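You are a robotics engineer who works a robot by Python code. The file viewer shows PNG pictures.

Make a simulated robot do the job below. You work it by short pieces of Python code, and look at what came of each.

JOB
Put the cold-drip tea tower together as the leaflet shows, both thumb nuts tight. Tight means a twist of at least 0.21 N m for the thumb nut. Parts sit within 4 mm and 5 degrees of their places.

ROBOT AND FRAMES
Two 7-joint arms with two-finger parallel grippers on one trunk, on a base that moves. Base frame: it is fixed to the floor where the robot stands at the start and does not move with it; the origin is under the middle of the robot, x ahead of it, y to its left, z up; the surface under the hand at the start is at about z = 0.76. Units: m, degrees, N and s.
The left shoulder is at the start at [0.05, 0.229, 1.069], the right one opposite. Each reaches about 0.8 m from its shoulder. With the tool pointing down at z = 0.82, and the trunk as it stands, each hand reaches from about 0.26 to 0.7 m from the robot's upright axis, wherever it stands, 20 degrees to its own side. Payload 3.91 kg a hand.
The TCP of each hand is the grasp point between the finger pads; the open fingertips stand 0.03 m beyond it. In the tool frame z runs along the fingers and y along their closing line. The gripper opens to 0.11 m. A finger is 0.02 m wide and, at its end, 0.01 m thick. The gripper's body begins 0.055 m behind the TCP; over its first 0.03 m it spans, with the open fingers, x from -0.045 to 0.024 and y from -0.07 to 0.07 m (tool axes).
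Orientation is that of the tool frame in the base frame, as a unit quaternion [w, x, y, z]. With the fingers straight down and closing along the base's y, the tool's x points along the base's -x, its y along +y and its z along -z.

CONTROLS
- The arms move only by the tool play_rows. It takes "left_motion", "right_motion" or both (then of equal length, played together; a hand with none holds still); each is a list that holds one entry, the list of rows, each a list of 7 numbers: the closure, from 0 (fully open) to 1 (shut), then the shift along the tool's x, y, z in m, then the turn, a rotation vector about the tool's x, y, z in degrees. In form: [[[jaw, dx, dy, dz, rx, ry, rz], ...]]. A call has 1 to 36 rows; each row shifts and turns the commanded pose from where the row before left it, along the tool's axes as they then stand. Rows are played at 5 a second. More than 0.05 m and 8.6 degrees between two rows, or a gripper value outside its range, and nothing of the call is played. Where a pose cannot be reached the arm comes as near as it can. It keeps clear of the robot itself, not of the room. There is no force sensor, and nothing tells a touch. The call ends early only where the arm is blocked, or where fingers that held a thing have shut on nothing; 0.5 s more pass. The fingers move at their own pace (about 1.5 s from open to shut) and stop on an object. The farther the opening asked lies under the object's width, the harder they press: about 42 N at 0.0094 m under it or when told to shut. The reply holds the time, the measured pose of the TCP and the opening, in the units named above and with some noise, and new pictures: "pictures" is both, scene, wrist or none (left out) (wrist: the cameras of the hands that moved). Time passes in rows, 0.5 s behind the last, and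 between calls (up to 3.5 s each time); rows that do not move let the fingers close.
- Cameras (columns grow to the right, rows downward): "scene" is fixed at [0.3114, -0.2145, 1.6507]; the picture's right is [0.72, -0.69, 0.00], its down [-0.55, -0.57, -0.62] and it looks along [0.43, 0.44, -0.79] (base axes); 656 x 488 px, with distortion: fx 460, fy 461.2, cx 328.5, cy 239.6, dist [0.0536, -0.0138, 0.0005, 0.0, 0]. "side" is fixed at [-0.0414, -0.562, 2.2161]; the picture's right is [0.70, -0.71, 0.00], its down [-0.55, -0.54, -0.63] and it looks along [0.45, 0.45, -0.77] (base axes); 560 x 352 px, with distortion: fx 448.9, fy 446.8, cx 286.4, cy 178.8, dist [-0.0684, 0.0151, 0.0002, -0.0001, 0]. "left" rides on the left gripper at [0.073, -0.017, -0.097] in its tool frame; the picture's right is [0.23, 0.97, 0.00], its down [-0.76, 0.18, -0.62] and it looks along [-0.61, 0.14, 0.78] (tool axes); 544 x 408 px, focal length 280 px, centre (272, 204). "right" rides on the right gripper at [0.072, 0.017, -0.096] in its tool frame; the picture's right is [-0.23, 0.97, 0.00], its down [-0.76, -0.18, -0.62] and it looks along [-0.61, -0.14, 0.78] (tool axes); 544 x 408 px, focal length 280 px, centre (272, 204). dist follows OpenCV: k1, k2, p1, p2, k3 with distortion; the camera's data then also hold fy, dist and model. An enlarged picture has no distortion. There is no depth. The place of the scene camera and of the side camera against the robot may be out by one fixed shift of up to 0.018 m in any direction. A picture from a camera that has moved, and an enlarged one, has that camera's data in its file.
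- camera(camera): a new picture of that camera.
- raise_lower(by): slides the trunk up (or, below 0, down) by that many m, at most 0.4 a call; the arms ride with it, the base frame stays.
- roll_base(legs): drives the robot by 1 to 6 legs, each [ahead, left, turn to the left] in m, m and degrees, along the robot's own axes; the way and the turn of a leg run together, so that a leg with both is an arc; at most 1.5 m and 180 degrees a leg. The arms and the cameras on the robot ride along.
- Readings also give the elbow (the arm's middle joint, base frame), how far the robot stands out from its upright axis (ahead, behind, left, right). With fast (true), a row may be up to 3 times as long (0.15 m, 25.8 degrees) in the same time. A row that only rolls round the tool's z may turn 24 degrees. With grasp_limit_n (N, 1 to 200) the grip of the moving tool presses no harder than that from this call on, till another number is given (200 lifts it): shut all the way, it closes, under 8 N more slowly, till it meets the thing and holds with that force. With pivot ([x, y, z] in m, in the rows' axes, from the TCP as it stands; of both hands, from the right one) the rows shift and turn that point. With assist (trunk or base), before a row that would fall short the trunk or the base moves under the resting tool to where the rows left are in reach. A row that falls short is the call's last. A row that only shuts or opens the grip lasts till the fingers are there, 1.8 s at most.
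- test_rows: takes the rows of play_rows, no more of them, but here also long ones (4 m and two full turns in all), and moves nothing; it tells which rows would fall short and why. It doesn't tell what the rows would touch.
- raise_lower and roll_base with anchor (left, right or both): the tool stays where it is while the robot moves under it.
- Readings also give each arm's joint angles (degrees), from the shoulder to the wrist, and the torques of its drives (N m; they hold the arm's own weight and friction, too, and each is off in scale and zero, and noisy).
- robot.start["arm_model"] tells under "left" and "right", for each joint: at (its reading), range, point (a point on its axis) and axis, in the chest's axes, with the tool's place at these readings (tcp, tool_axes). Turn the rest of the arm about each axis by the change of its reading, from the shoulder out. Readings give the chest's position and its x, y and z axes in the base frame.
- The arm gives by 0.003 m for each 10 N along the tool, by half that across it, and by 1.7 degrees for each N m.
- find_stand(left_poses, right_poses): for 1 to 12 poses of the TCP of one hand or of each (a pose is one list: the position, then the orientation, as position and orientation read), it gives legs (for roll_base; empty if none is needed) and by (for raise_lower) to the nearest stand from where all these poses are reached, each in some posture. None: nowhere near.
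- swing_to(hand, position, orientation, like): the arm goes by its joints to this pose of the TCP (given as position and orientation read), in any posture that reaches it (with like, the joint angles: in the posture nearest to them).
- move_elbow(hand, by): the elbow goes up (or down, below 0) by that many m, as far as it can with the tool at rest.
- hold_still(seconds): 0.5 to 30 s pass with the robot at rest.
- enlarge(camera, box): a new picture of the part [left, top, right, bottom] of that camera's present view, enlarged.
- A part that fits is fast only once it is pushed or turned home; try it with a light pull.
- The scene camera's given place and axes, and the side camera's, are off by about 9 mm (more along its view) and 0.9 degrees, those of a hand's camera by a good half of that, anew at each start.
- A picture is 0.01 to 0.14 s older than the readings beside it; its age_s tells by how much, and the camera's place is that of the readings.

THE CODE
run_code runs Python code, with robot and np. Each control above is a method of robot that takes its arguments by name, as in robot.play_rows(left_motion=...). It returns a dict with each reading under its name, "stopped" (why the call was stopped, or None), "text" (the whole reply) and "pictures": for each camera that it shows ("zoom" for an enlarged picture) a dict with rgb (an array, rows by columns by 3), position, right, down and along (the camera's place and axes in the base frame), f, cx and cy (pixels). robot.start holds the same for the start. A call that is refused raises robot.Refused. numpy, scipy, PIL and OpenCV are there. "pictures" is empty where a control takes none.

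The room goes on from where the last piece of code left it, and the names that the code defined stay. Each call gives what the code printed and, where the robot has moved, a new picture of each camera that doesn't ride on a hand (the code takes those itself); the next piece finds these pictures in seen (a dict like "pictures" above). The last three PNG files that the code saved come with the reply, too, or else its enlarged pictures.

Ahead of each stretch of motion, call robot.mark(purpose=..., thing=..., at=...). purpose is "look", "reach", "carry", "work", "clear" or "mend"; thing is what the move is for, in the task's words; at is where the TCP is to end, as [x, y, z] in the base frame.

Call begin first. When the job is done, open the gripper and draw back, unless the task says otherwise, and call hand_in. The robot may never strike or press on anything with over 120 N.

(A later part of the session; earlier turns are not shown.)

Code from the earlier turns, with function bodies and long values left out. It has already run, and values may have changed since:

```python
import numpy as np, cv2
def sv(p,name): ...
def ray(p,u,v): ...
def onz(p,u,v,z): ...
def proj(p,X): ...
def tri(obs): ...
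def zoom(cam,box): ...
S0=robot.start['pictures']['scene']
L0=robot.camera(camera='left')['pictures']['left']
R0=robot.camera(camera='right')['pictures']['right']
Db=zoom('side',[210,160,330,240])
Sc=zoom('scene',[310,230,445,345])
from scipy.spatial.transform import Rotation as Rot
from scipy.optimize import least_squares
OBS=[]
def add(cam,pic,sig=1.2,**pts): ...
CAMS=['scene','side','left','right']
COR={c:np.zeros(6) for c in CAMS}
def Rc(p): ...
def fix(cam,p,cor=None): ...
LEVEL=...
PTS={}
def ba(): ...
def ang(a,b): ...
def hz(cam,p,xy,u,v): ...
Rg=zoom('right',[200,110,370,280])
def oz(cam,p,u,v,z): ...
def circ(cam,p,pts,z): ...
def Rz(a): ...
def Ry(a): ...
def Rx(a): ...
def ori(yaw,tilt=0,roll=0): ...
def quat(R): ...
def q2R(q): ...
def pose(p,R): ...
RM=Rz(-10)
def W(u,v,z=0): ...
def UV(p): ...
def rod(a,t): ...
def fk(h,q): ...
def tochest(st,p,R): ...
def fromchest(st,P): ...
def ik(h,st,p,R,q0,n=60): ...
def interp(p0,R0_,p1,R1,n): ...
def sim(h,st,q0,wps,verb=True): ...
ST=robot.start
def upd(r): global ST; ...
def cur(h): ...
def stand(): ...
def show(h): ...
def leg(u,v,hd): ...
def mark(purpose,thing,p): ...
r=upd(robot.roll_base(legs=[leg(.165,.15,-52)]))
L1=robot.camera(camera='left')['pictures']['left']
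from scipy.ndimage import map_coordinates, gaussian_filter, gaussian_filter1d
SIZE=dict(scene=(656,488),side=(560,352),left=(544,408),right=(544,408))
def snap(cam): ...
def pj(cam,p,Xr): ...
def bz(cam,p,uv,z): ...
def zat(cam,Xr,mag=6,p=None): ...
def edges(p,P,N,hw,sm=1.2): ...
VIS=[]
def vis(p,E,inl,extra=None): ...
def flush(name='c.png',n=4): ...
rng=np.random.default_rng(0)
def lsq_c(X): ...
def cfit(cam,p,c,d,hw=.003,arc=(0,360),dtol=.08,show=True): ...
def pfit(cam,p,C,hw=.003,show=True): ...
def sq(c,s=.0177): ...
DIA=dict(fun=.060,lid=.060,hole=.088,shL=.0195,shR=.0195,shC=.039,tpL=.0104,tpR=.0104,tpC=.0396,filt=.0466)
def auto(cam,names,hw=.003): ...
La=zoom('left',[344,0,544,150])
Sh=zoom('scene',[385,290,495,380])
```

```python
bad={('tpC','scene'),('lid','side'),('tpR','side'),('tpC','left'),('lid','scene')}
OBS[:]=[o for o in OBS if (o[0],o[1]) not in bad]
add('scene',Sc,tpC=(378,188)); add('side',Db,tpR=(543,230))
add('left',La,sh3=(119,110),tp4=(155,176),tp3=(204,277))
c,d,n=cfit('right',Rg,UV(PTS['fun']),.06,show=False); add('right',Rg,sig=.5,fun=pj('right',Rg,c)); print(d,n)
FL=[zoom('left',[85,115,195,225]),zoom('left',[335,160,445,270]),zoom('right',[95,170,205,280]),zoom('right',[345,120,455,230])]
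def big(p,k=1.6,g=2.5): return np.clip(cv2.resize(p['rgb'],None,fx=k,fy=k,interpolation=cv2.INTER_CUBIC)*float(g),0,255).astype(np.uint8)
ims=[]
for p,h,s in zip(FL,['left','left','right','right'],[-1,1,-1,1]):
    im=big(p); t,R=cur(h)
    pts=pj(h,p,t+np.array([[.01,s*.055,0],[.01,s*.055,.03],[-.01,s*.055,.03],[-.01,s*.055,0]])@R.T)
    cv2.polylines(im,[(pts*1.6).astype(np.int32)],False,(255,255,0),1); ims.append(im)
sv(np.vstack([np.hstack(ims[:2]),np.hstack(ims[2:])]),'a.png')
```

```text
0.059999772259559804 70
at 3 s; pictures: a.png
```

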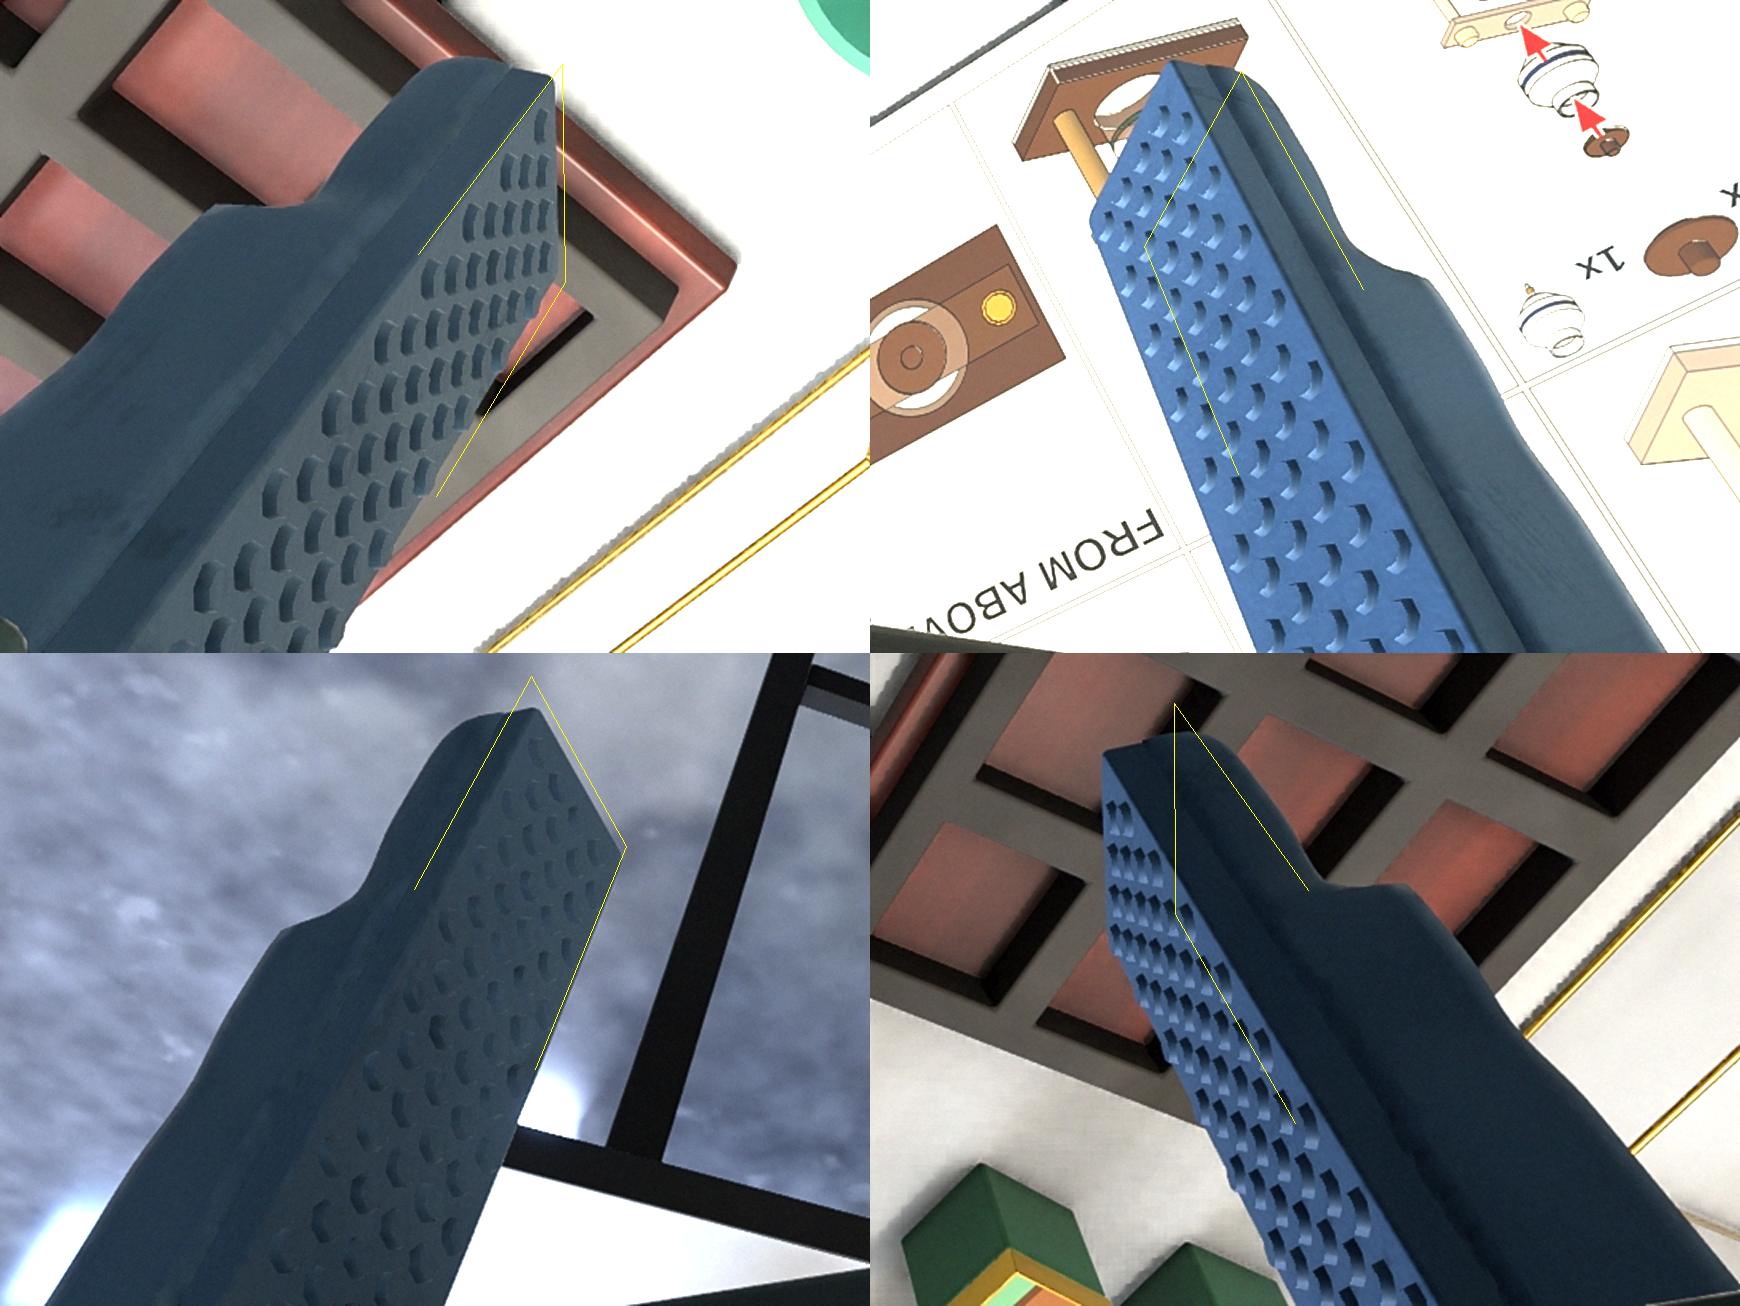

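```python
FOBS=[] # (hand, pic, sx, sy, gap, u, v)
def k16(x): return (x+.5)/1.6-.5
for h,p,sy,a,b in [('left',FL[0],-1,(554,72),(559,278)),('left',FL[1],1,(301,59),(217,222)),('right',FL[2],-1,(537,52),(622,205)),('right',FL[3],1,(233,94),(240,295))]:
    FOBS+= [(h,p,1,sy,.11,k16(a[0]),k16(a[1])),(h,p,-1,sy,.11,k16(b[0]),k16(b[1]))]
MNT={'left':[],'right':[]}
def mount(h,p,r):
    R=q2R(r[h+'_orientation']); MNT[h].append((R.T@(p['position']-np.array(r[h+'_position'])),R.T@Rc(p)))
mount('left',L0,robot.start);mount('right',R0,robot.start);mount('left',FL[0],ST);mount('right',FL[2],ST)
for h in MNT: print([(m[0],Rot.from_matrix(m[1]).as_rotvec(degrees=True)) for m in MNT[h]])
def mnt(h): return np.mean([m[0] for m in MNT[h]],0),Rot.from_matrix([m[1] for m in MNT[h]]).mean().as_matrix()
XOBS=[('scene',Sh,254,440,np.array(ST['left_position'])+q2R(ST['left_orientation'])@[0,-.0615,.0285],4.)] # known world points
def nrm(p,u,v): d=Rc(p).T@ray(p,u,v)[1]; return d[:2]/d[2]
FP=np.array([.0098,-.002,.03]); LEVEL[0].append('hole'); VERT=[('knob','filt')]; ZFIX={}; DIST=[('sL','sR',.17),('shL','shR',.17),('tpL','tpR',.17)]
def ba(verbose=True):
    names=sorted({o[0] for o in OBS}); ni={n:i for i,n in enumerate(names)}
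    for n in names:
        if n not in PTS: PTS[n]=tri([(fix(o[1],o[2]),o[3],o[4]) for o in OBS if o[0]==n])[0]
    keys=[];vp=[];vR=[];vc=[]
    def vid(c,p):
        k=(c,tuple(np.round(p['position'],5)))
        if k not in keys: keys.append(k);vp.append(p['position']);vR.append(Rc(p));vc.append(CAMS.index(c))
        return keys.index(k)
    ov=np.array([vid(o[1],o[2]) for o in OBS]); op=np.array([ni[o[0]] for o in OBS]); oxy=np.array([nrm(*o[2:5]) for o in OBS]); osg=np.array([o[5]/o[2]['f'] for o in OBS])[:,None]
    xv=np.array([vid(o[0],o[1]) for o in XOBS]); xxy=np.array([nrm(*o[1:4]) for o in XOBS]); xX=np.array([o[4] for o in XOBS]); xs=np.array([o[5]/o[1]['f'] for o in XOBS])[:,None]
    vp=np.array(vp);vR=np.array(vR);vc=np.array(vc);nv=len(keys);hand=(vc>=2)[:,None]
    M={h:mnt(h) for h in MNT}
    fc=np.array([CAMS.index(o[0]) for o in FOBS]); fxy=np.array([nrm(o[1],o[5],o[6]) for o in FOBS]); fs=np.array([2/o[1]['f'] for o in FOBS])[:,None]; fa=np.array([o[2:5] for o in FOBS],float)
    fp=np.array([M[o[0]][0] for o in FOBS]); fR=np.array([M[o[0]][1] for o in FOBS])
    x0=np.concatenate([COR[c] for c in CAMS]+[FP,np.zeros(6*nv)]+[PTS[n] for n in names])
    sig=np.array([[.009]*3+[.0096]*3]*2+[[.003]*3+[.0052]*3]*2)
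    def pr(X,p,R,c):
        Y=np.einsum('nji,nj->ni',R,X-p)-c[:,:3]; Y=Rot.from_rotvec(c[:,3:]).inv().apply(Y); return Y[:,:2]/Y[:,2:]
    def f(x):
        cor=x[:24].reshape(4,6); F=x[24:27]; vn=x[27:27+6*nv].reshape(nv,6); P=x[27+6*nv:].reshape(-1,3); c=cor[vc]+vn*hand
        r=[((pr(P[op],vp[ov],vR[ov],c[ov])-oxy)/osg).ravel(),((pr(np.c_[fa[:,0]*F[0],fa[:,1]*(fa[:,2]/2+F[1]),np.full(len(fa),F[2])],fp,fR,cor[fc])-fxy)/fs).ravel(),((pr(xX,vp[xv],vR[xv],c[xv])-xxy)/xs).ravel(),
           (cor/sig).ravel(),(vn/([.0003]*3+[.001]*3)).ravel(),(F-[.01,0,.03])/[.0005,.003,.001]]
        for g in LEVEL: z=P[[ni[n] for n in g if n in ni],2]; r.append((z-z.mean())/.0002)
        for a,b in VERT: r.append((P[ni[a],:2]-P[ni[b],:2])/.0005)
        for a,b,d in DIST: r.append([(np.linalg.norm(P[ni[a]]-P[ni[b]])-d)/.002])
        for a,(z,s) in ZFIX.items(): r.append([(P[ni[a],2]-z)/s])
        r.append((P-np.array([PTS[n] for n in names])).ravel()/.2)
        return np.concatenate(r)
    s=least_squares(f,x0,loss='soft_l1',f_scale=2,x_scale=0.001); x=s.x
    for i,c in enumerate(CAMS): COR[c]=x[6*i:6*i+6].copy()
    r=f(x); FP[:]=x[24:27]; P=x[27+6*nv:].reshape(-1,3)
    for n in names: PTS[n]=P[ni[n]].copy()
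    cov=np.sqrt(np.diag(np.linalg.pinv(s.jac.T@s.jac)))
    if verbose:
        print('outliers',[(o[0],o[1],r[2*i:2*i+2].round(1)) for i,o in enumerate(OBS) if np.hypot(*r[2*i:2*i+2])>3])
        print('finger/x res',r[2*len(OBS):2*(len(OBS)+len(FOBS)+len(XOBS))].round(1),'FP',FP)
        for c in CAMS: print(c,(COR[c][:3]*1000).round(1),np.degrees(COR[c][3:]).round(2))
        print('sd sR',cov[27+6*nv+3*ni['sR']:][:3],'view noise max',abs(x[27:27+6*nv].reshape(nv,6)).max(0))
def pts(*ns): print('; '.join(f'{n} {UV(PTS[n])}' for n in ns))
ba(); pts('sL','sR','nut1','nut2','p1','p2','filt','fun','tpL','tpR')
```

```text
[(array([ 0.0719, -0.0171, -0.0966]), array([-32.3966, -25.9038,  73.8547])), (array([ 0.0728, -0.0169, -0.0952]), array([-32.5836, -25.7084,  73.7949]))]
[(array([ 0.0722,  0.0169, -0.0959]), array([-27.4262, -34.5354,  98.726 ])), (array([ 0.0741,  0.0182, -0.0955]), array([-27.3062, -34.5075,  98.7735]))]
outliers []
finger/x res [ 0.1  0.3 -0.2 -0.1  0.2 -0.6 -0.3  0.6 -0.6 -0.8  0.6  0.7  0.2  1.1 -0.2 -1.3 -0.5 -1.3] FP [ 0.0097 -0.0012  0.0301]
scene [ 2.6 -2.8  9.3] [ 0.32 -0.33 -0.2 ]
side [ -3.6 -10.7   0.3] [ 0.06 -0.04 -0.02]
left [ 2.8  0.3 -2.9] [0.15 0.26 0.36]
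right [ 3.  -3.  -7.1] [-0.02 -0.02  0.18]
sd sR [0.0015 0.001  0.003 ] view noise max [0.0001 0.     0.     0.0001 0.0003 0.0004]
sL [0.5512 0.4425 0.7899]; sR [0.551  0.2734 0.7899]; nut1 [0.8889 0.4103 0.7843]; nut2 [0.9406 0.3925 0.7843]; p1 [0.7953 0.5507 1.1527]; p2 [0.8557 0.5527 1.1527]; filt [0.6801 0.4496 0.7585]; fun [ 0.6619 -0.0488  0.7813]; tpL [0.7835 0.344  0.782 ]; tpR [0.786  0.1746 0.782 ]
at 3 s; pictures: none, as the robot has not moved
```

```python
def box(x,y,z): return np.array([[a,b,c] for a in x for b in y for c in z],float)
EDG=[(i,j) for i in range(8) for j in range(i) if bin(i^j).count('1')==1]
def cambox(h):
    p,R=mnt(h); return box((-.023,.023),(-.023,.023),(-.028,0.002))@R.T+p
def gboxes(h,gap):
    g=gap/2
    return dict(rail=box((-.045,.024),(-.07,.07),(-.055,-.07)),body=box((-.047,.026),(-.07,.07),(-.07,-.11)),aux=box((-.078,-.045),(-.03,.03),(-.08,-.125)),cam=cambox(h),
      f1=box((-.01,.01),(g,g+.01),(0,.03)),f2=box((-.01,.01),(-g,-g-.01),(0,.03)),g1=box((-.016,.016),(g,g+.028),(0,-.055)),g2=box((-.016,.016),(-g,-g-.028),(0,-.055)))
def over(cam,p,h,k=1.5):
    im=big(p,k,1.7); t,R=cur(h)
    for n,b in gboxes(h,ST[h+'_finger_gap']).items():
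        P=(pj(cam,p,t+b@R.T)*k).astype(int)
        for i,j in EDG: cv2.line(im,tuple(map(int,P[i])),tuple(map(int,P[j])),(255,255,0),1)
    return im
t,R=cur('left'); a=zat('scene',t-.1*R[:,2],2.5); b=zat('side',t-.1*R[:,2],4); t,R=cur('right'); c=zat('side',t-.1*R[:,2],3.3)
sv(over('scene',a,'left'),'a.png'); sv(np.hstack([over('side',b,'left'),over('side',c,'right')]),'b.png')
Sl=zoom('scene',[335,130,495,255]); sv(Sl,'c.png')
```

```text
at 3 s; pictures: a.png, b.png, c.png
```

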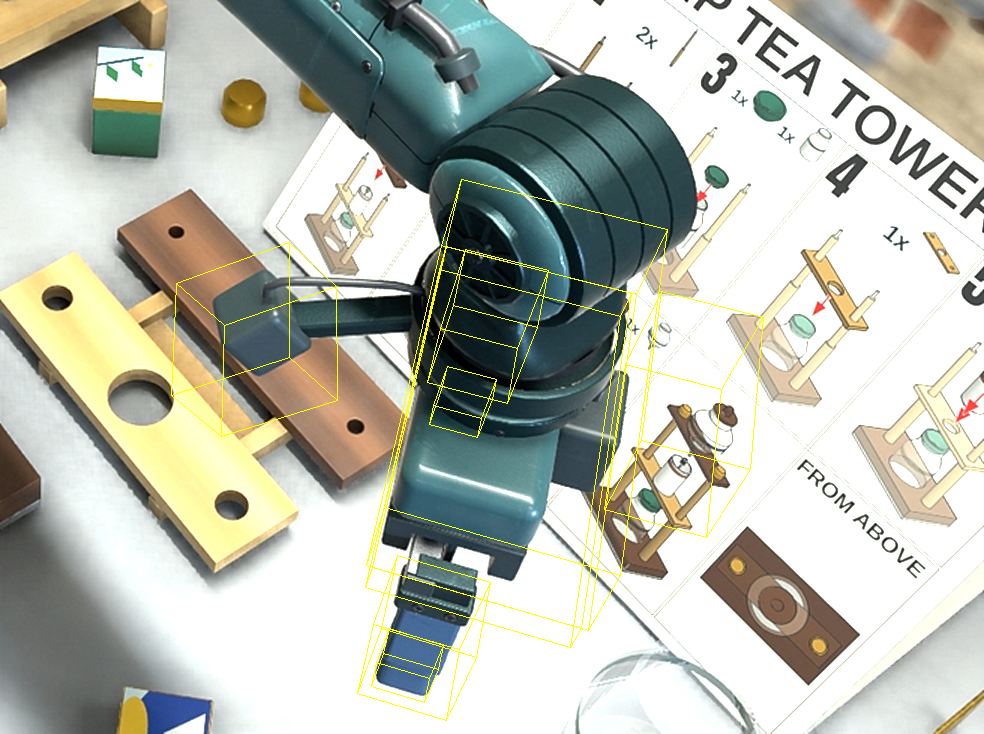

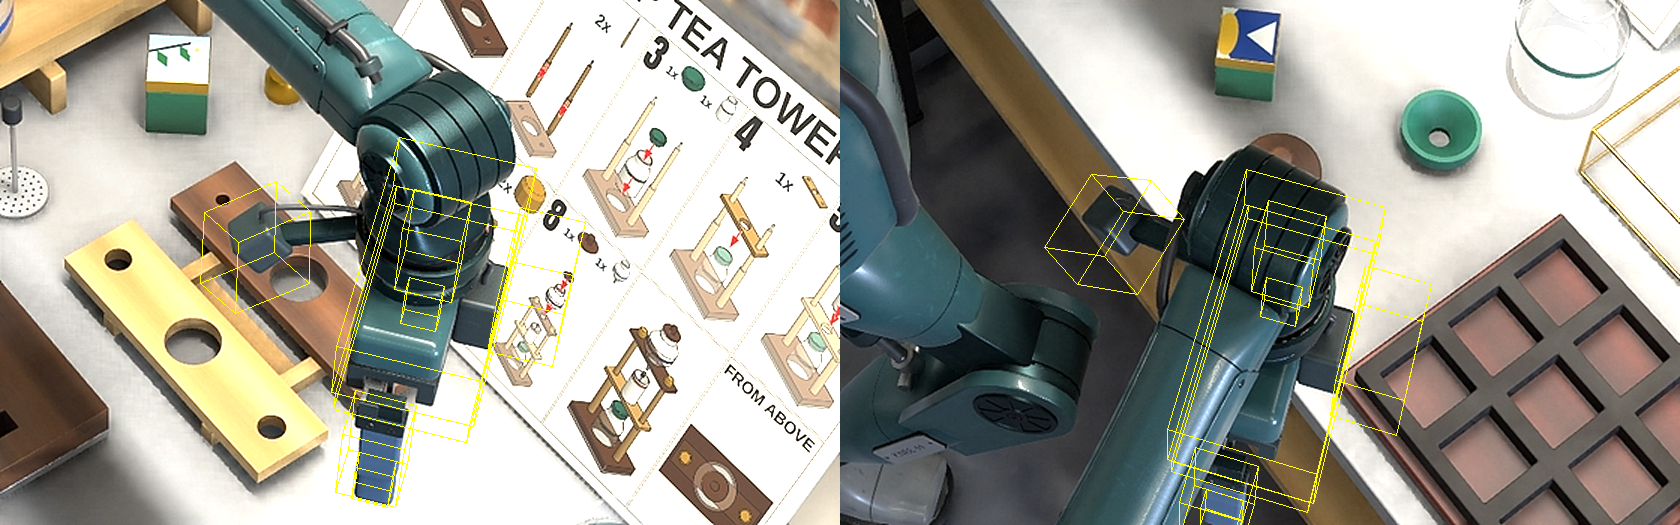

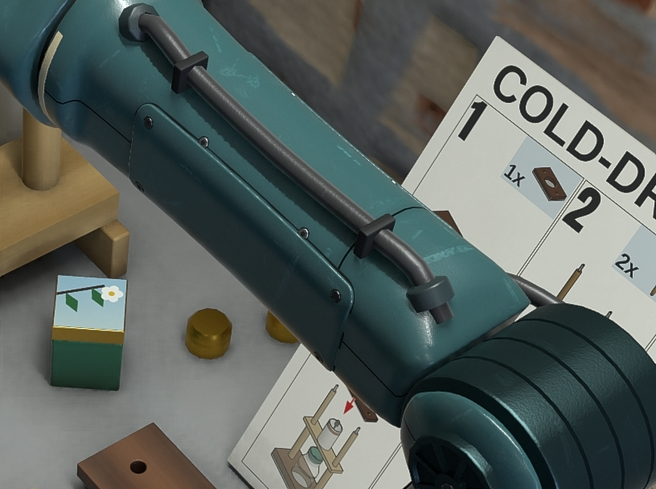

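```python
from scipy.interpolate import PchipInterpolator
from scipy.spatial.transform import Slerp
JAW={'left':0.,'right':0.}
def jw(g): return float(np.clip(1-g/.11,0,1))
def tcp(h):
    "TCP from the reading and from the camera's place, averaged"
    p=snap(h); mp,mR=mnt(h); R=Rc(p)@mR.T; a,Ra=cur(h)
    Rm=Rot.from_matrix([RM.T@R,Ra]).mean().as_matrix()
    return (UV(p['position']-R@mp)+a)/2,Rm
def plan(h,wps,v=.04,w=7.5,gap=None,start=None,minrows=2,acc=3):
    p0,R0_=start or tcp(h); P=[p0];Rs=[R0_]
    for p,R in wps: P.append(np.array(p,float)); Rs.append(Rs[-1] if R is None else R)
    s=np.r_[0,np.cumsum([max(np.linalg.norm(P[i+1]-P[i])/v,np.degrees(Rot.from_matrix(Rs[i].T@Rs[i+1]).magnitude())/w,1e-3) for i in range(len(wps))])]
    fp=PchipInterpolator(s,np.array(P)); fr=Slerp(s,Rot.from_matrix(Rs)); n=minrows
    while True:
        k=np.arange(n); vel=np.minimum(1,np.minimum(k+.7,n-k-.3)/acc)
        if vel.sum()>=s[-1]:
            t=np.minimum(np.r_[0,np.cumsum(vel)]/vel.sum()*s[-1],s[-1]); X=fp(t); Q=fr(t).as_matrix(); rows=[]
            for i in range(n):
                j=JAW[h] if gap is None else JAW[h]+(jw(gap)-JAW[h])*min(1,(i+1)/max(1,.6*n))
                rows.append([float(j)]+list(map(float,Q[i].T@(X[i+1]-X[i])))+list(map(float,Rot.from_matrix(Q[i].T@Q[i+1]).as_rotvec(degrees=True))))
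            a=np.array(rows)
            if np.linalg.norm(a[:,1:4],axis=1).max()<.0495 and np.linalg.norm(a[:,4:],axis=1).max()<8.5: return rows
        n+=1
def play(h,rows,**kw):
    for i in range(0,len(rows),36):
        r=upd(robot.play_rows(**{h+'_motion':[rows[i:i+36]]},**kw)); JAW[h]=rows[i:i+36][-1][0]
        if r['stopped']: print('STOPPED',r['text']); break
    ex=[k for k in r if k not in robot.start]
    if ex: print({k:r[k] for k in ex})
    for hh in('left','right'): mount(hh,snap(hh),r)
    return r
def test(h,rows): return robot.test_rows(**{h+'_motion':[rows[:36]]})['text']
def go(h,wps,check=True,kw={},**k):
    rows=plan(h,wps,**k)
    if check:
        t=test(h,rows)
        if 'would fall short' in t and 'no row' not in t and 'none' not in t: print('NOT PLAYED:',t); raise RuntimeError('short')
    r=play(h,rows,**kw); show(h); return r
N1=UV(PTS['nut1'])
rows=plan('left',[([.80,.33,.95],ori(-58)),([N1[0],N1[1],.87],ori(-60))],gap=.05); print(len(rows),test('left',rows))
mark('reach','thumb nut',[N1[0],N1[1],.792])
go('left',[([.81,.34,.94],ori(-58))],gap=.05)
L2=snap('left'); sv(L2,'a.png')
auto('left',['tpL','tpC','tpR','shC','shR'],.005); flush(n=5)
```

```text
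15 every row is in reach
{"left joints allow a turn about the tool's z of": [150.0, -190.0]}
t 6.6 stop None left p [0.8106 0.3397 0.9382] z [ 0.  0. -1.] yaw -58.14 gap 0.0515 
  q [-48.5, 70.4, 74.4, 94.1, 77.8, -114.5, -22.3] tq [2.18, 9.49, 4.34, 2.02, -0.07, -0.17, 0.12] elbow [0.576 0.486 1.01 ] stand [  0.167   0.152 -52.1     1.07 ]
left tpL [ 3.  -0.6] [np.float64(0.010398543809479435), 58]
left tpC [ 2.  -0.7] [np.float64(0.03967368419524136), 47]
left tpR [ 2.2 -0.7] [np.float64(0.010087463000235488), 71]
left shC [ 1.3 -2.7] [np.float64(0.03908475859340164), 72]
left shR [ 1.2 -3.2] [np.float64(0.019189598731328514), 72]
at 7 s; pictures: scene, side, a.png, c.png
```

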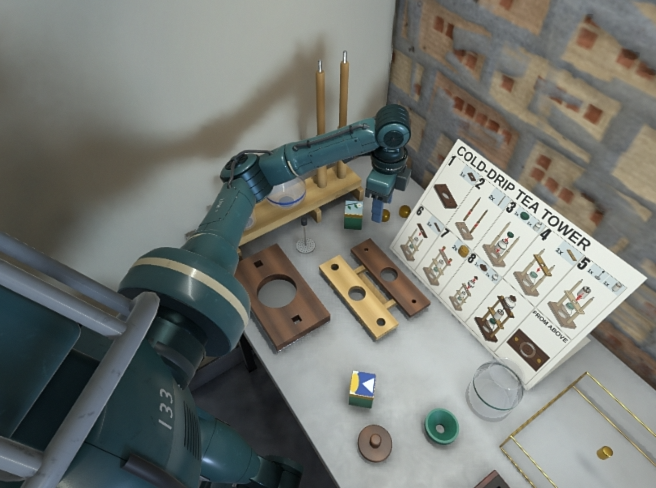

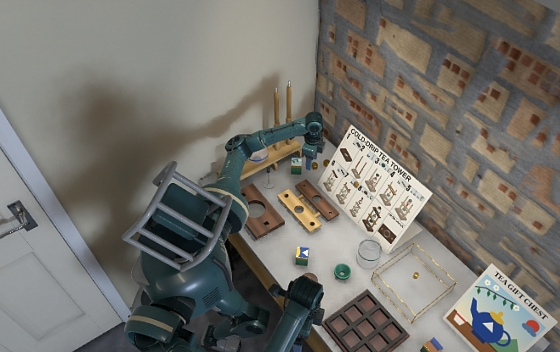

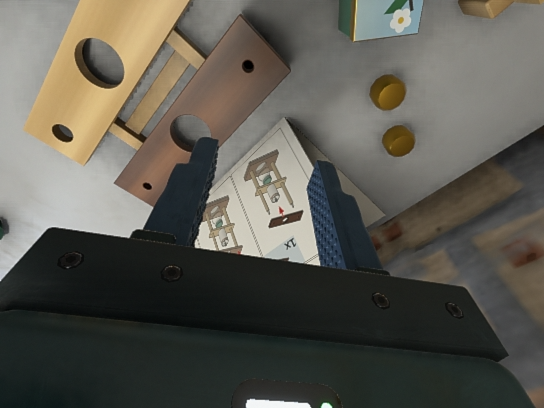

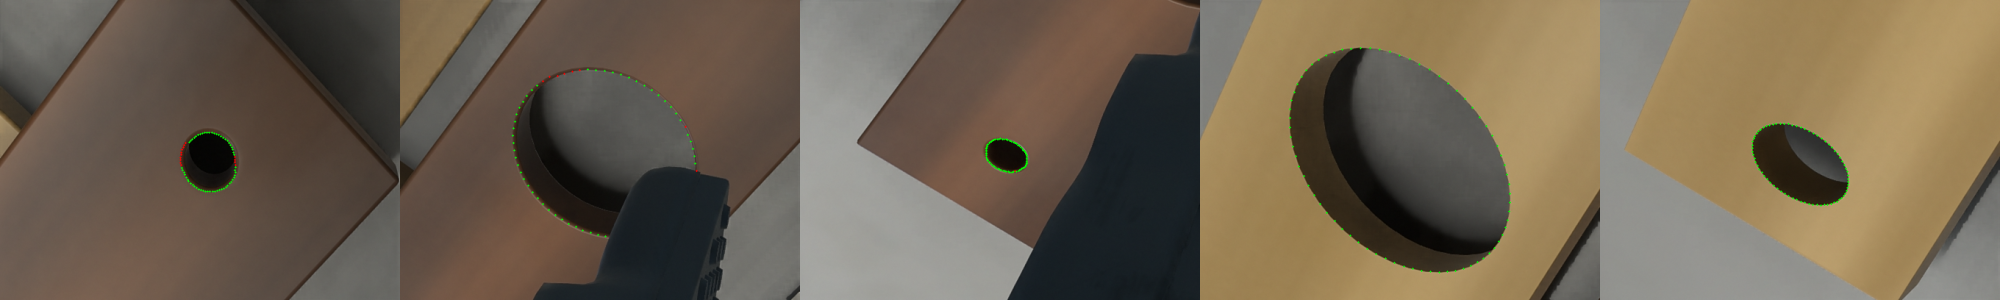

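```python
a=zoom('left',[340,65,460,165]); b=zoom('left',[180,120,350,220]); c=zat('scene',UV(PTS['nut2']),6)
Ln,Lf,Sn=a,b,c
sv(big(a,2,1.8),'a.png'); sv(big(b,2,2),'b.png'); sv(big(c,1.5,1.6),'c.png')
ba(); pts('sL','sR','nut1','nut2','p1','p2','filt','fun','tpL','tpR')
```

```text
outliers []
finger/x res [ 0.   0.8 -0.1  0.3  0.3 -1.1 -0.1  0.  -0.6 -0.3  0.7  1.2  0.1  0.5 -0.1 -1.8 -0.9 -1.6] FP [ 0.0097 -0.0008  0.0301]
scene [ 1.3 -2.2  8.4] [ 0.4  -0.16 -0.1 ]
side [-5.9 -9.2 -0.7] [0.13 0.09 0.09]
left [ 2.6 -0.9 -3.6] [-0.12  0.2   0.48]
right [ 3.2 -2.6 -8. ] [-0.06 -0.12  0.3 ]
sd sR [0.001  0.0008 0.0023] view noise max [0.0001 0.0003 0.0001 0.0009 0.0003 0.0007]
sL [0.553  0.4424 0.7904]; sR [0.5522 0.2732 0.7904]; nut1 [0.8892 0.4073 0.7879]; nut2 [0.9408 0.3895 0.7879]; p1 [0.7967 0.5492 1.1541]; p2 [0.8573 0.5512 1.1541]; filt [0.6819 0.4488 0.7595]; fun [ 0.6622 -0.0496  0.7818]; tpL [0.7857 0.3436 0.7818]; tpR [0.7872 0.1738 0.7819]
at 7 s; pictures: a.png, b.png, c.png
```

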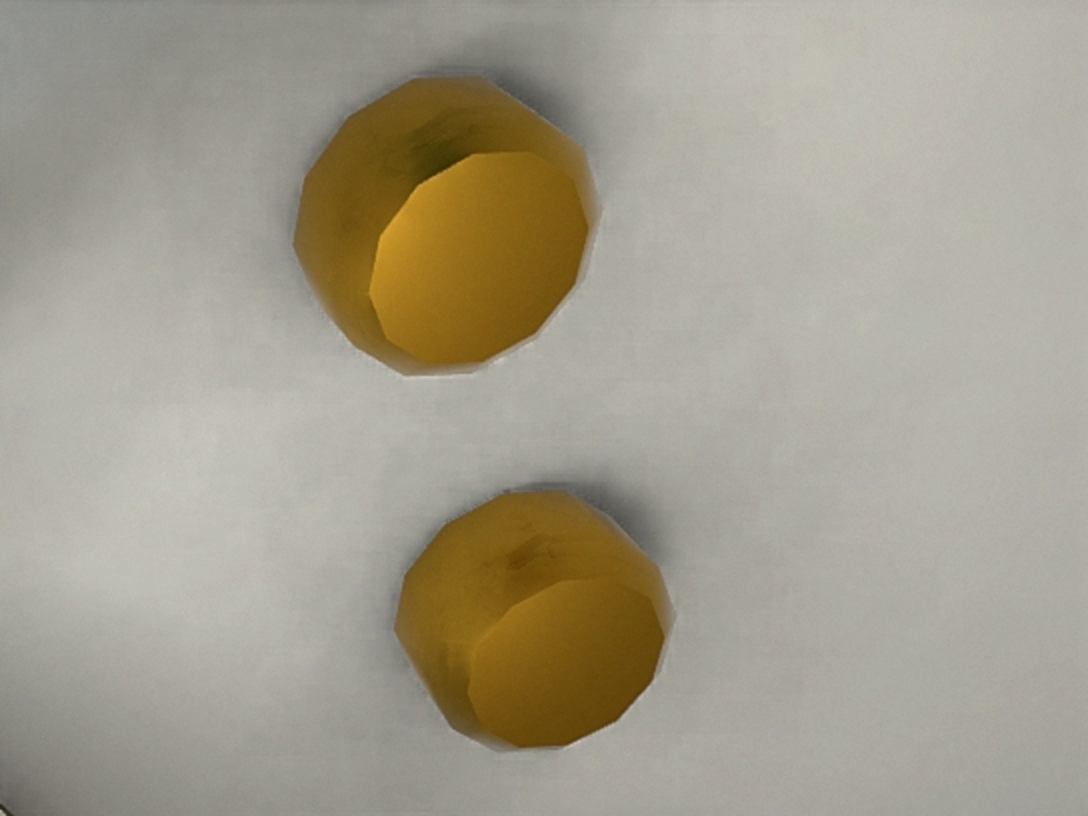

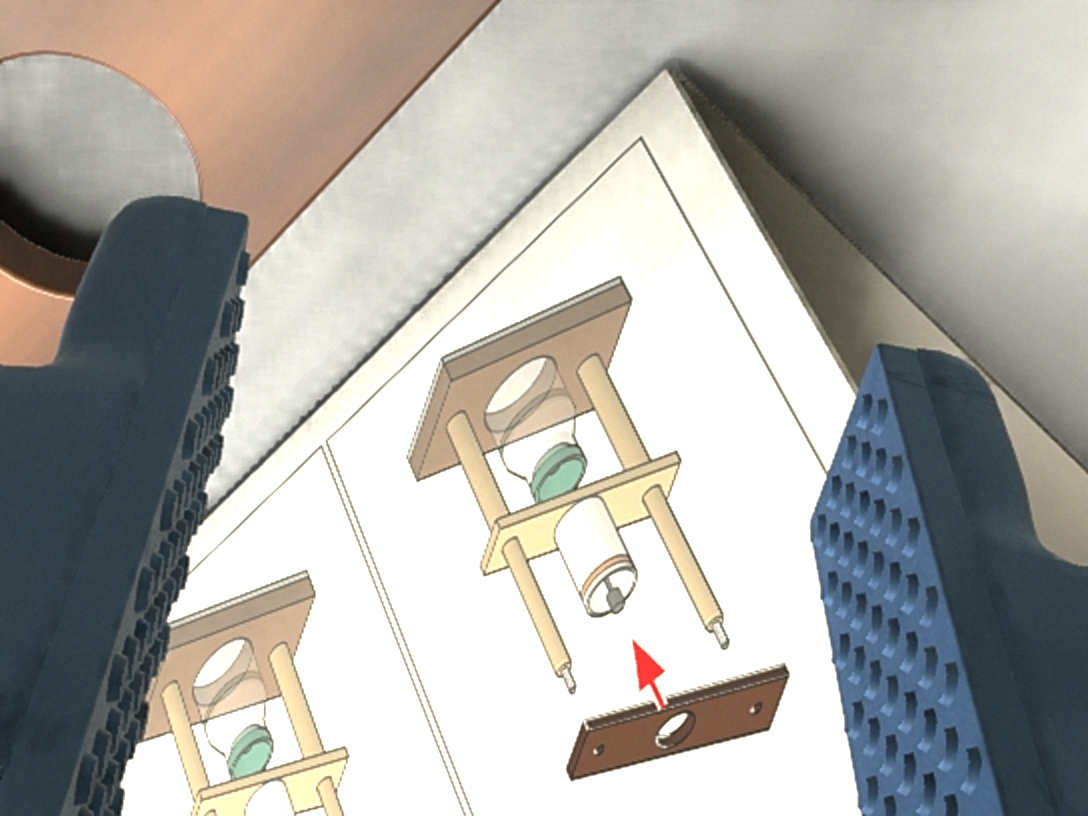

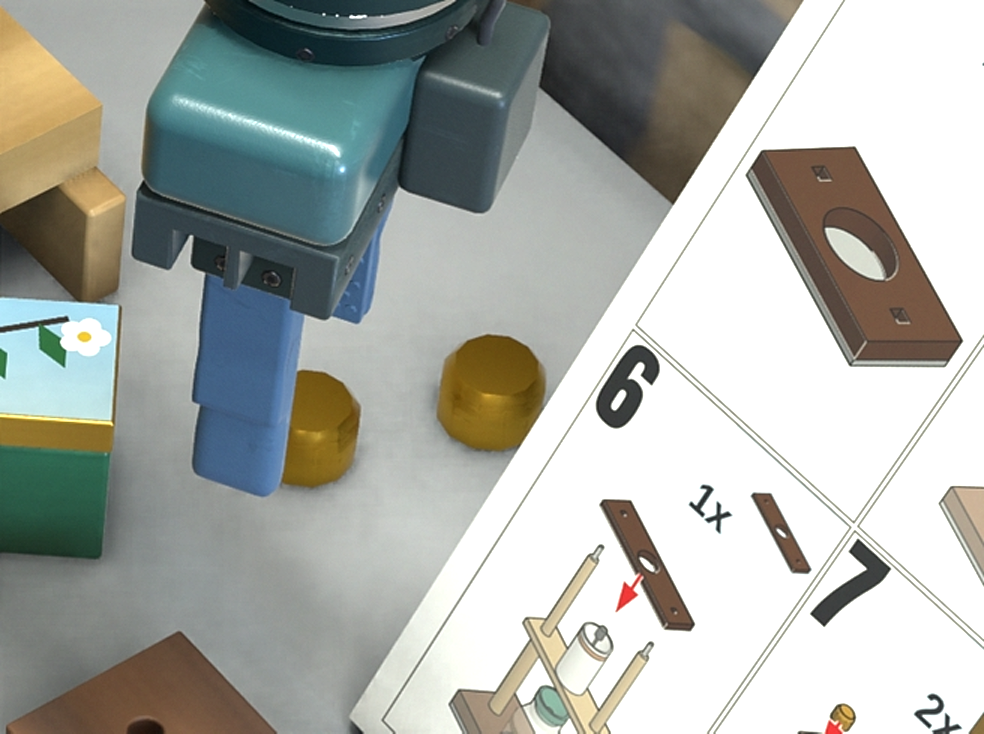

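```python
def h2(P,k=2): return (np.array(P,float)+.5)/k-.5
v1=h2([(472,154),(530,152),(573,180),(589,230),(575,287),(535,335),(479,363),(422,363),(382,336),(369,291),(380,234),(417,184)])
v2=h2([(664,634),(652,679),(617,720),(566,746),(516,747),(479,724),(468,690),(477,647),(510,609),(562,582),(610,580),(648,598)])
def nutfit(cam,p,v,z):
    X=bz(cam,p,v,z); c,r=lsq_c(X[:,:2]); a=np.arctan2(X[:,1]-c[1],X[:,0]-c[0]); ph=np.degrees(np.angle(np.exp(12j*a).sum()))/12
    return np.r_[c,z],2*r,(ph+15)%30
for n,v in(('nut1',v1),('nut2',v2)):
    c,d,ph=nutfit('left',Ln,v,.783); print(c,d,'flat normal',ph); add('left',Ln,sig=1,**{n:pj('left',Ln,c)})
add('scene',Sn,nut2=h2((494,363),1.5),leafc=h2((385,716),1.5)); add('left',Lf,leafc=h2((641,138)),leaf0=h2((668,69))); add('scene',Sn,leaf0=h2((350,715),1.5))
FOBS+=[('left',Lf,1,-1,.0515,*h2((248,213))),('left',Lf,1,1,.0515,*h2((877,343))),('left',Lf,-1,1,.0515,*h2((808,529)))]
ba(); pts('sL','sR','nut1','nut2','p1','p2','filt','fun','tpL','tpR','leaf0')
N1=UV(PTS['nut1']);N2=UV(PTS['nut2'])
for z in(.754,.757,.76):print(z,circ('left',Ln,h2([(293,243),(303,178),(349,115),(415,77),(483,76)]),z)[0]-PTS['nut1'][:2],circ('left',Ln,h2([(293,243),(303,178),(349,115),(415,77),(483,76)]),z)[1])
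print(bz('left',L2,[(353,40),(418,32),(385,216)],.81),bz('left',L2,[(385,216)],.757))
```

```text
[0.8947 0.4156 0.783 ] 0.023663761616363625 flat normal 15.780880599266583
[0.9463 0.3975 0.783 ] 0.023372681913372106 flat normal 17.860710858807135
outliers []
finger/x res [-0.3  0.9 -0.4  0.1  0.4 -0.6 -0.1  0.2 -0.7 -0.3  0.5  1.   0.2  0.6 -0.1 -2.   1.   0.2 -0.  -0.7 -0.4 -0.2 -0.7 -1.6] FP [0.0099 0.0003 0.0303]
scene [ 0.7 -0.5  5.4] [ 0.58 -0.2  -0.2 ]
side [-7.6 -5.8 -4.7] [ 0.3   0.1  -0.01]
left [ 2.6 -1.  -6.5] [-0.28  0.21  0.41]
right [  3.2  -2.6 -11.1] [-0.14 -0.09  0.32]
sd sR [0.0009 0.0007 0.0019] view noise max [0.0001 0.0003 0.     0.0009 0.0005 0.0012]
sL [0.5515 0.4423 0.7938]; sR [0.5509 0.2729 0.7938]; nut1 [0.8962 0.417  0.7793]; nut2 [0.9488 0.3986 0.7794]; p1 [0.795  0.5501 1.1573]; p2 [0.8558 0.5523 1.1573]; filt [0.6805 0.4491 0.7631]; fun [ 0.6618 -0.0493  0.7836]; tpL [0.7847 0.3444 0.7848]; tpR [0.7864 0.1744 0.7847]; leaf0 [0.8444 0.3309 0.7642]
0.754 [ 0.0031 -0.0002] 0.030276549083019015
0.757 [ 0.0016 -0.0002] 0.029959919851091085
0.76 [ 0.0001 -0.0001] 0.029643290619485462
[[0.8245 0.416  0.81  ]
 [0.8533 0.4515 0.81  ]
 [0.9906 0.3423 0.81  ]] [1.0441 0.3296 0.757 ]
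at 7 s; pictures: none, as the robot has not moved
```

```python
mark('reach','thumb nut',[.8955,.416,.794])
upd(robot.raise_lower(by=0.09,anchor='left')); show('left')
go('left',[([.880,.402,.89],ori(-46)),([.8955,.416,.835],ori(-44.2))],gap=.046)
L3=snap('left'); Ln=zoom('left',[190,100,360,230]); sv(big(Ln,2,2),'a.png')
Sn=zat('scene',[.9,.41,.80],6); sv(big(Sn,1.5,1.6),'b.png'); sv(L3,'c.png')
```

```text
t 8.5 stop None left p [0.8115 0.3387 0.9375] z [-0.001   0.0026 -1.    ] yaw -58.14 gap 0.0515 
  q [-52.4, 66.3, 63.0, 94.8, 76.3, -99.2, -22.6] tq [2.24, 7.84, 5.02, 2.13, -0.06, -0.16, 0.06] elbow [0.56  0.496 1.084] stand [  0.168   0.152 -52.1     1.158]
{"left joints allow a turn about the tool's z of": [140.0, -200.0]}
t 10.5 stop None left p [0.8941 0.4153 0.8352] z [-0.0005 -0.0082 -1.    ] yaw -44.51 gap 0.0452 
  q [-39.3, 78.9, 26.3, 55.6, 91.0, -74.0, -33.0] tq [2.62, 12.08, 3.85, 0.69, -0.15, -0.14, 0.09] elbow [0.606 0.457 1.11 ] stand [  0.168   0.152 -52.1     1.158]
at 11 s; pictures: scene, side, a.png, b.png, c.png
```

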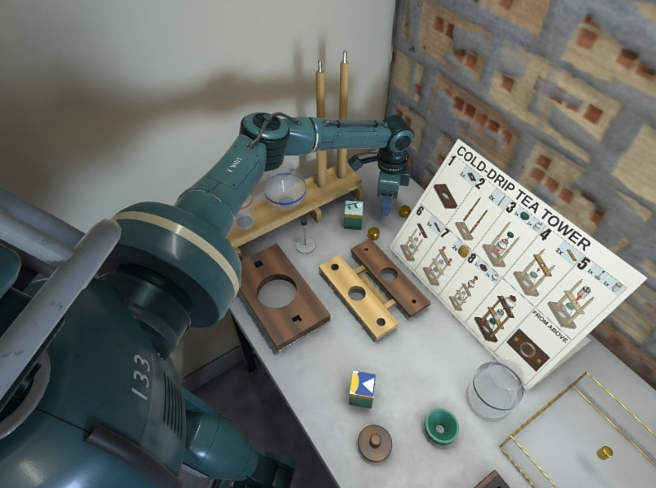

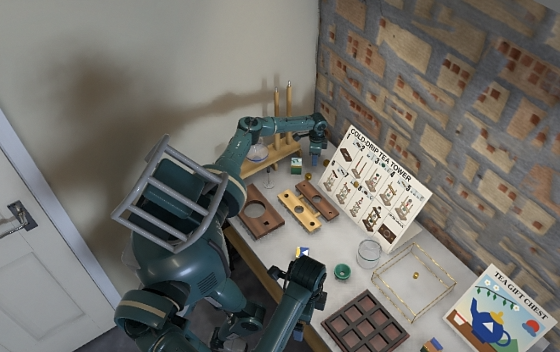

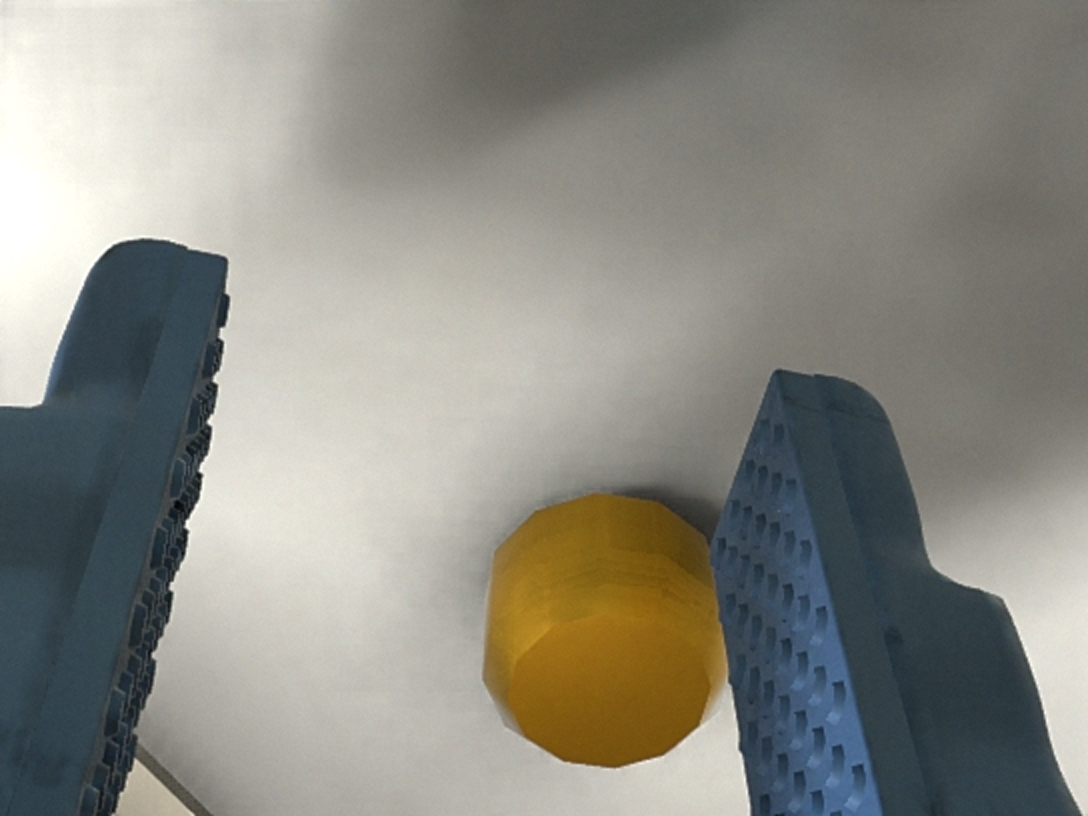

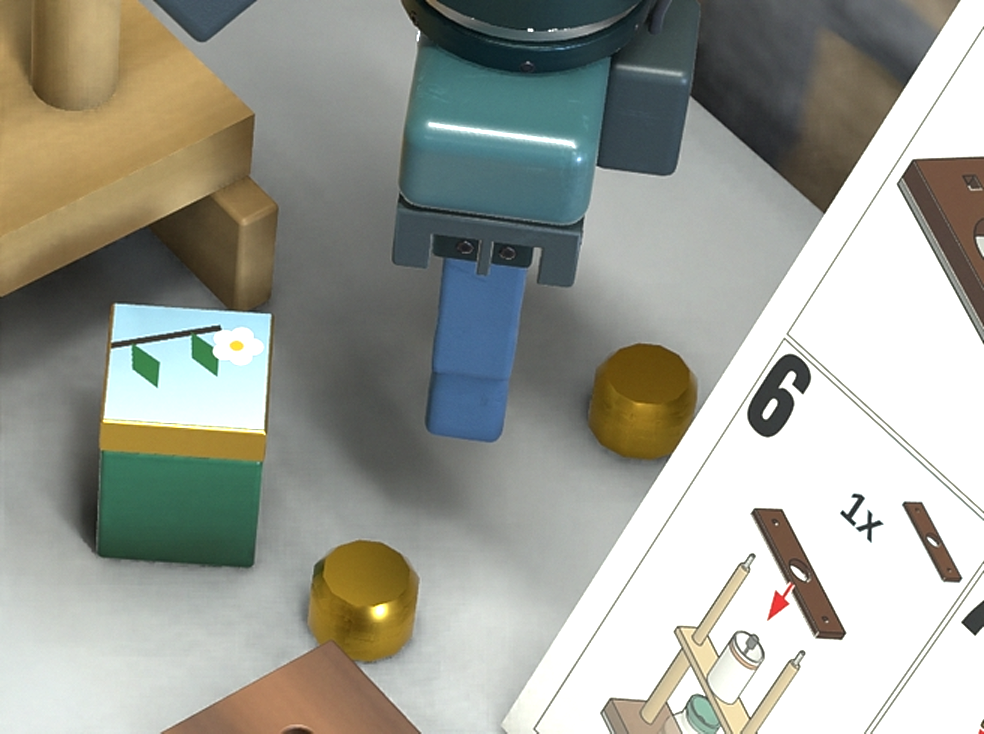

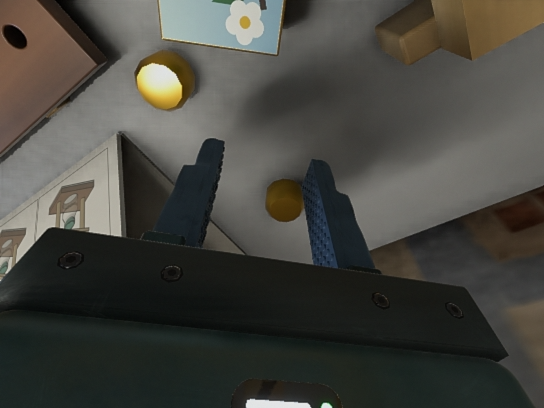

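```python
Lm=zoom('left',[70,10,290,175]); sv(big(Lm,2,1.8),'a.png')
S1=snap('scene'); sv(np.clip(np.abs(S1['rgb'].astype(int)-S0['rgb'])*3,0,255)[30:470,180:560].repeat(2,0).repeat(2,1),'b.png')
print(bz('scene',Sn,h2([(365,570),(646,372)],1.5),.78), bz('left',L3,[(160,85)],.78), bz('left',Ln,h2([(609,691)]),.78))
print('box',bz('scene',Sn,h2([(114,304),(271,314),(265,431),(102,421)],1.5),.812))
auto('left',['tpL'],.004); flush()
```

```text
[[0.8375 0.3844 0.78  ]
 [0.9481 0.3985 0.78  ]] [0.8354 0.3865 0.78  ] [0.9472 0.3999 0.78  ]
box [[0.8195 0.4796 0.812 ]
 [0.8535 0.4524 0.812 ]
 [0.8264 0.4184 0.812 ]
 [0.7919 0.4458 0.812 ]]
left tpL [-0.9  2.3] [np.float64(0.009598426773146622), 65]
at 11 s; pictures: a.png, b.png, c.png
```

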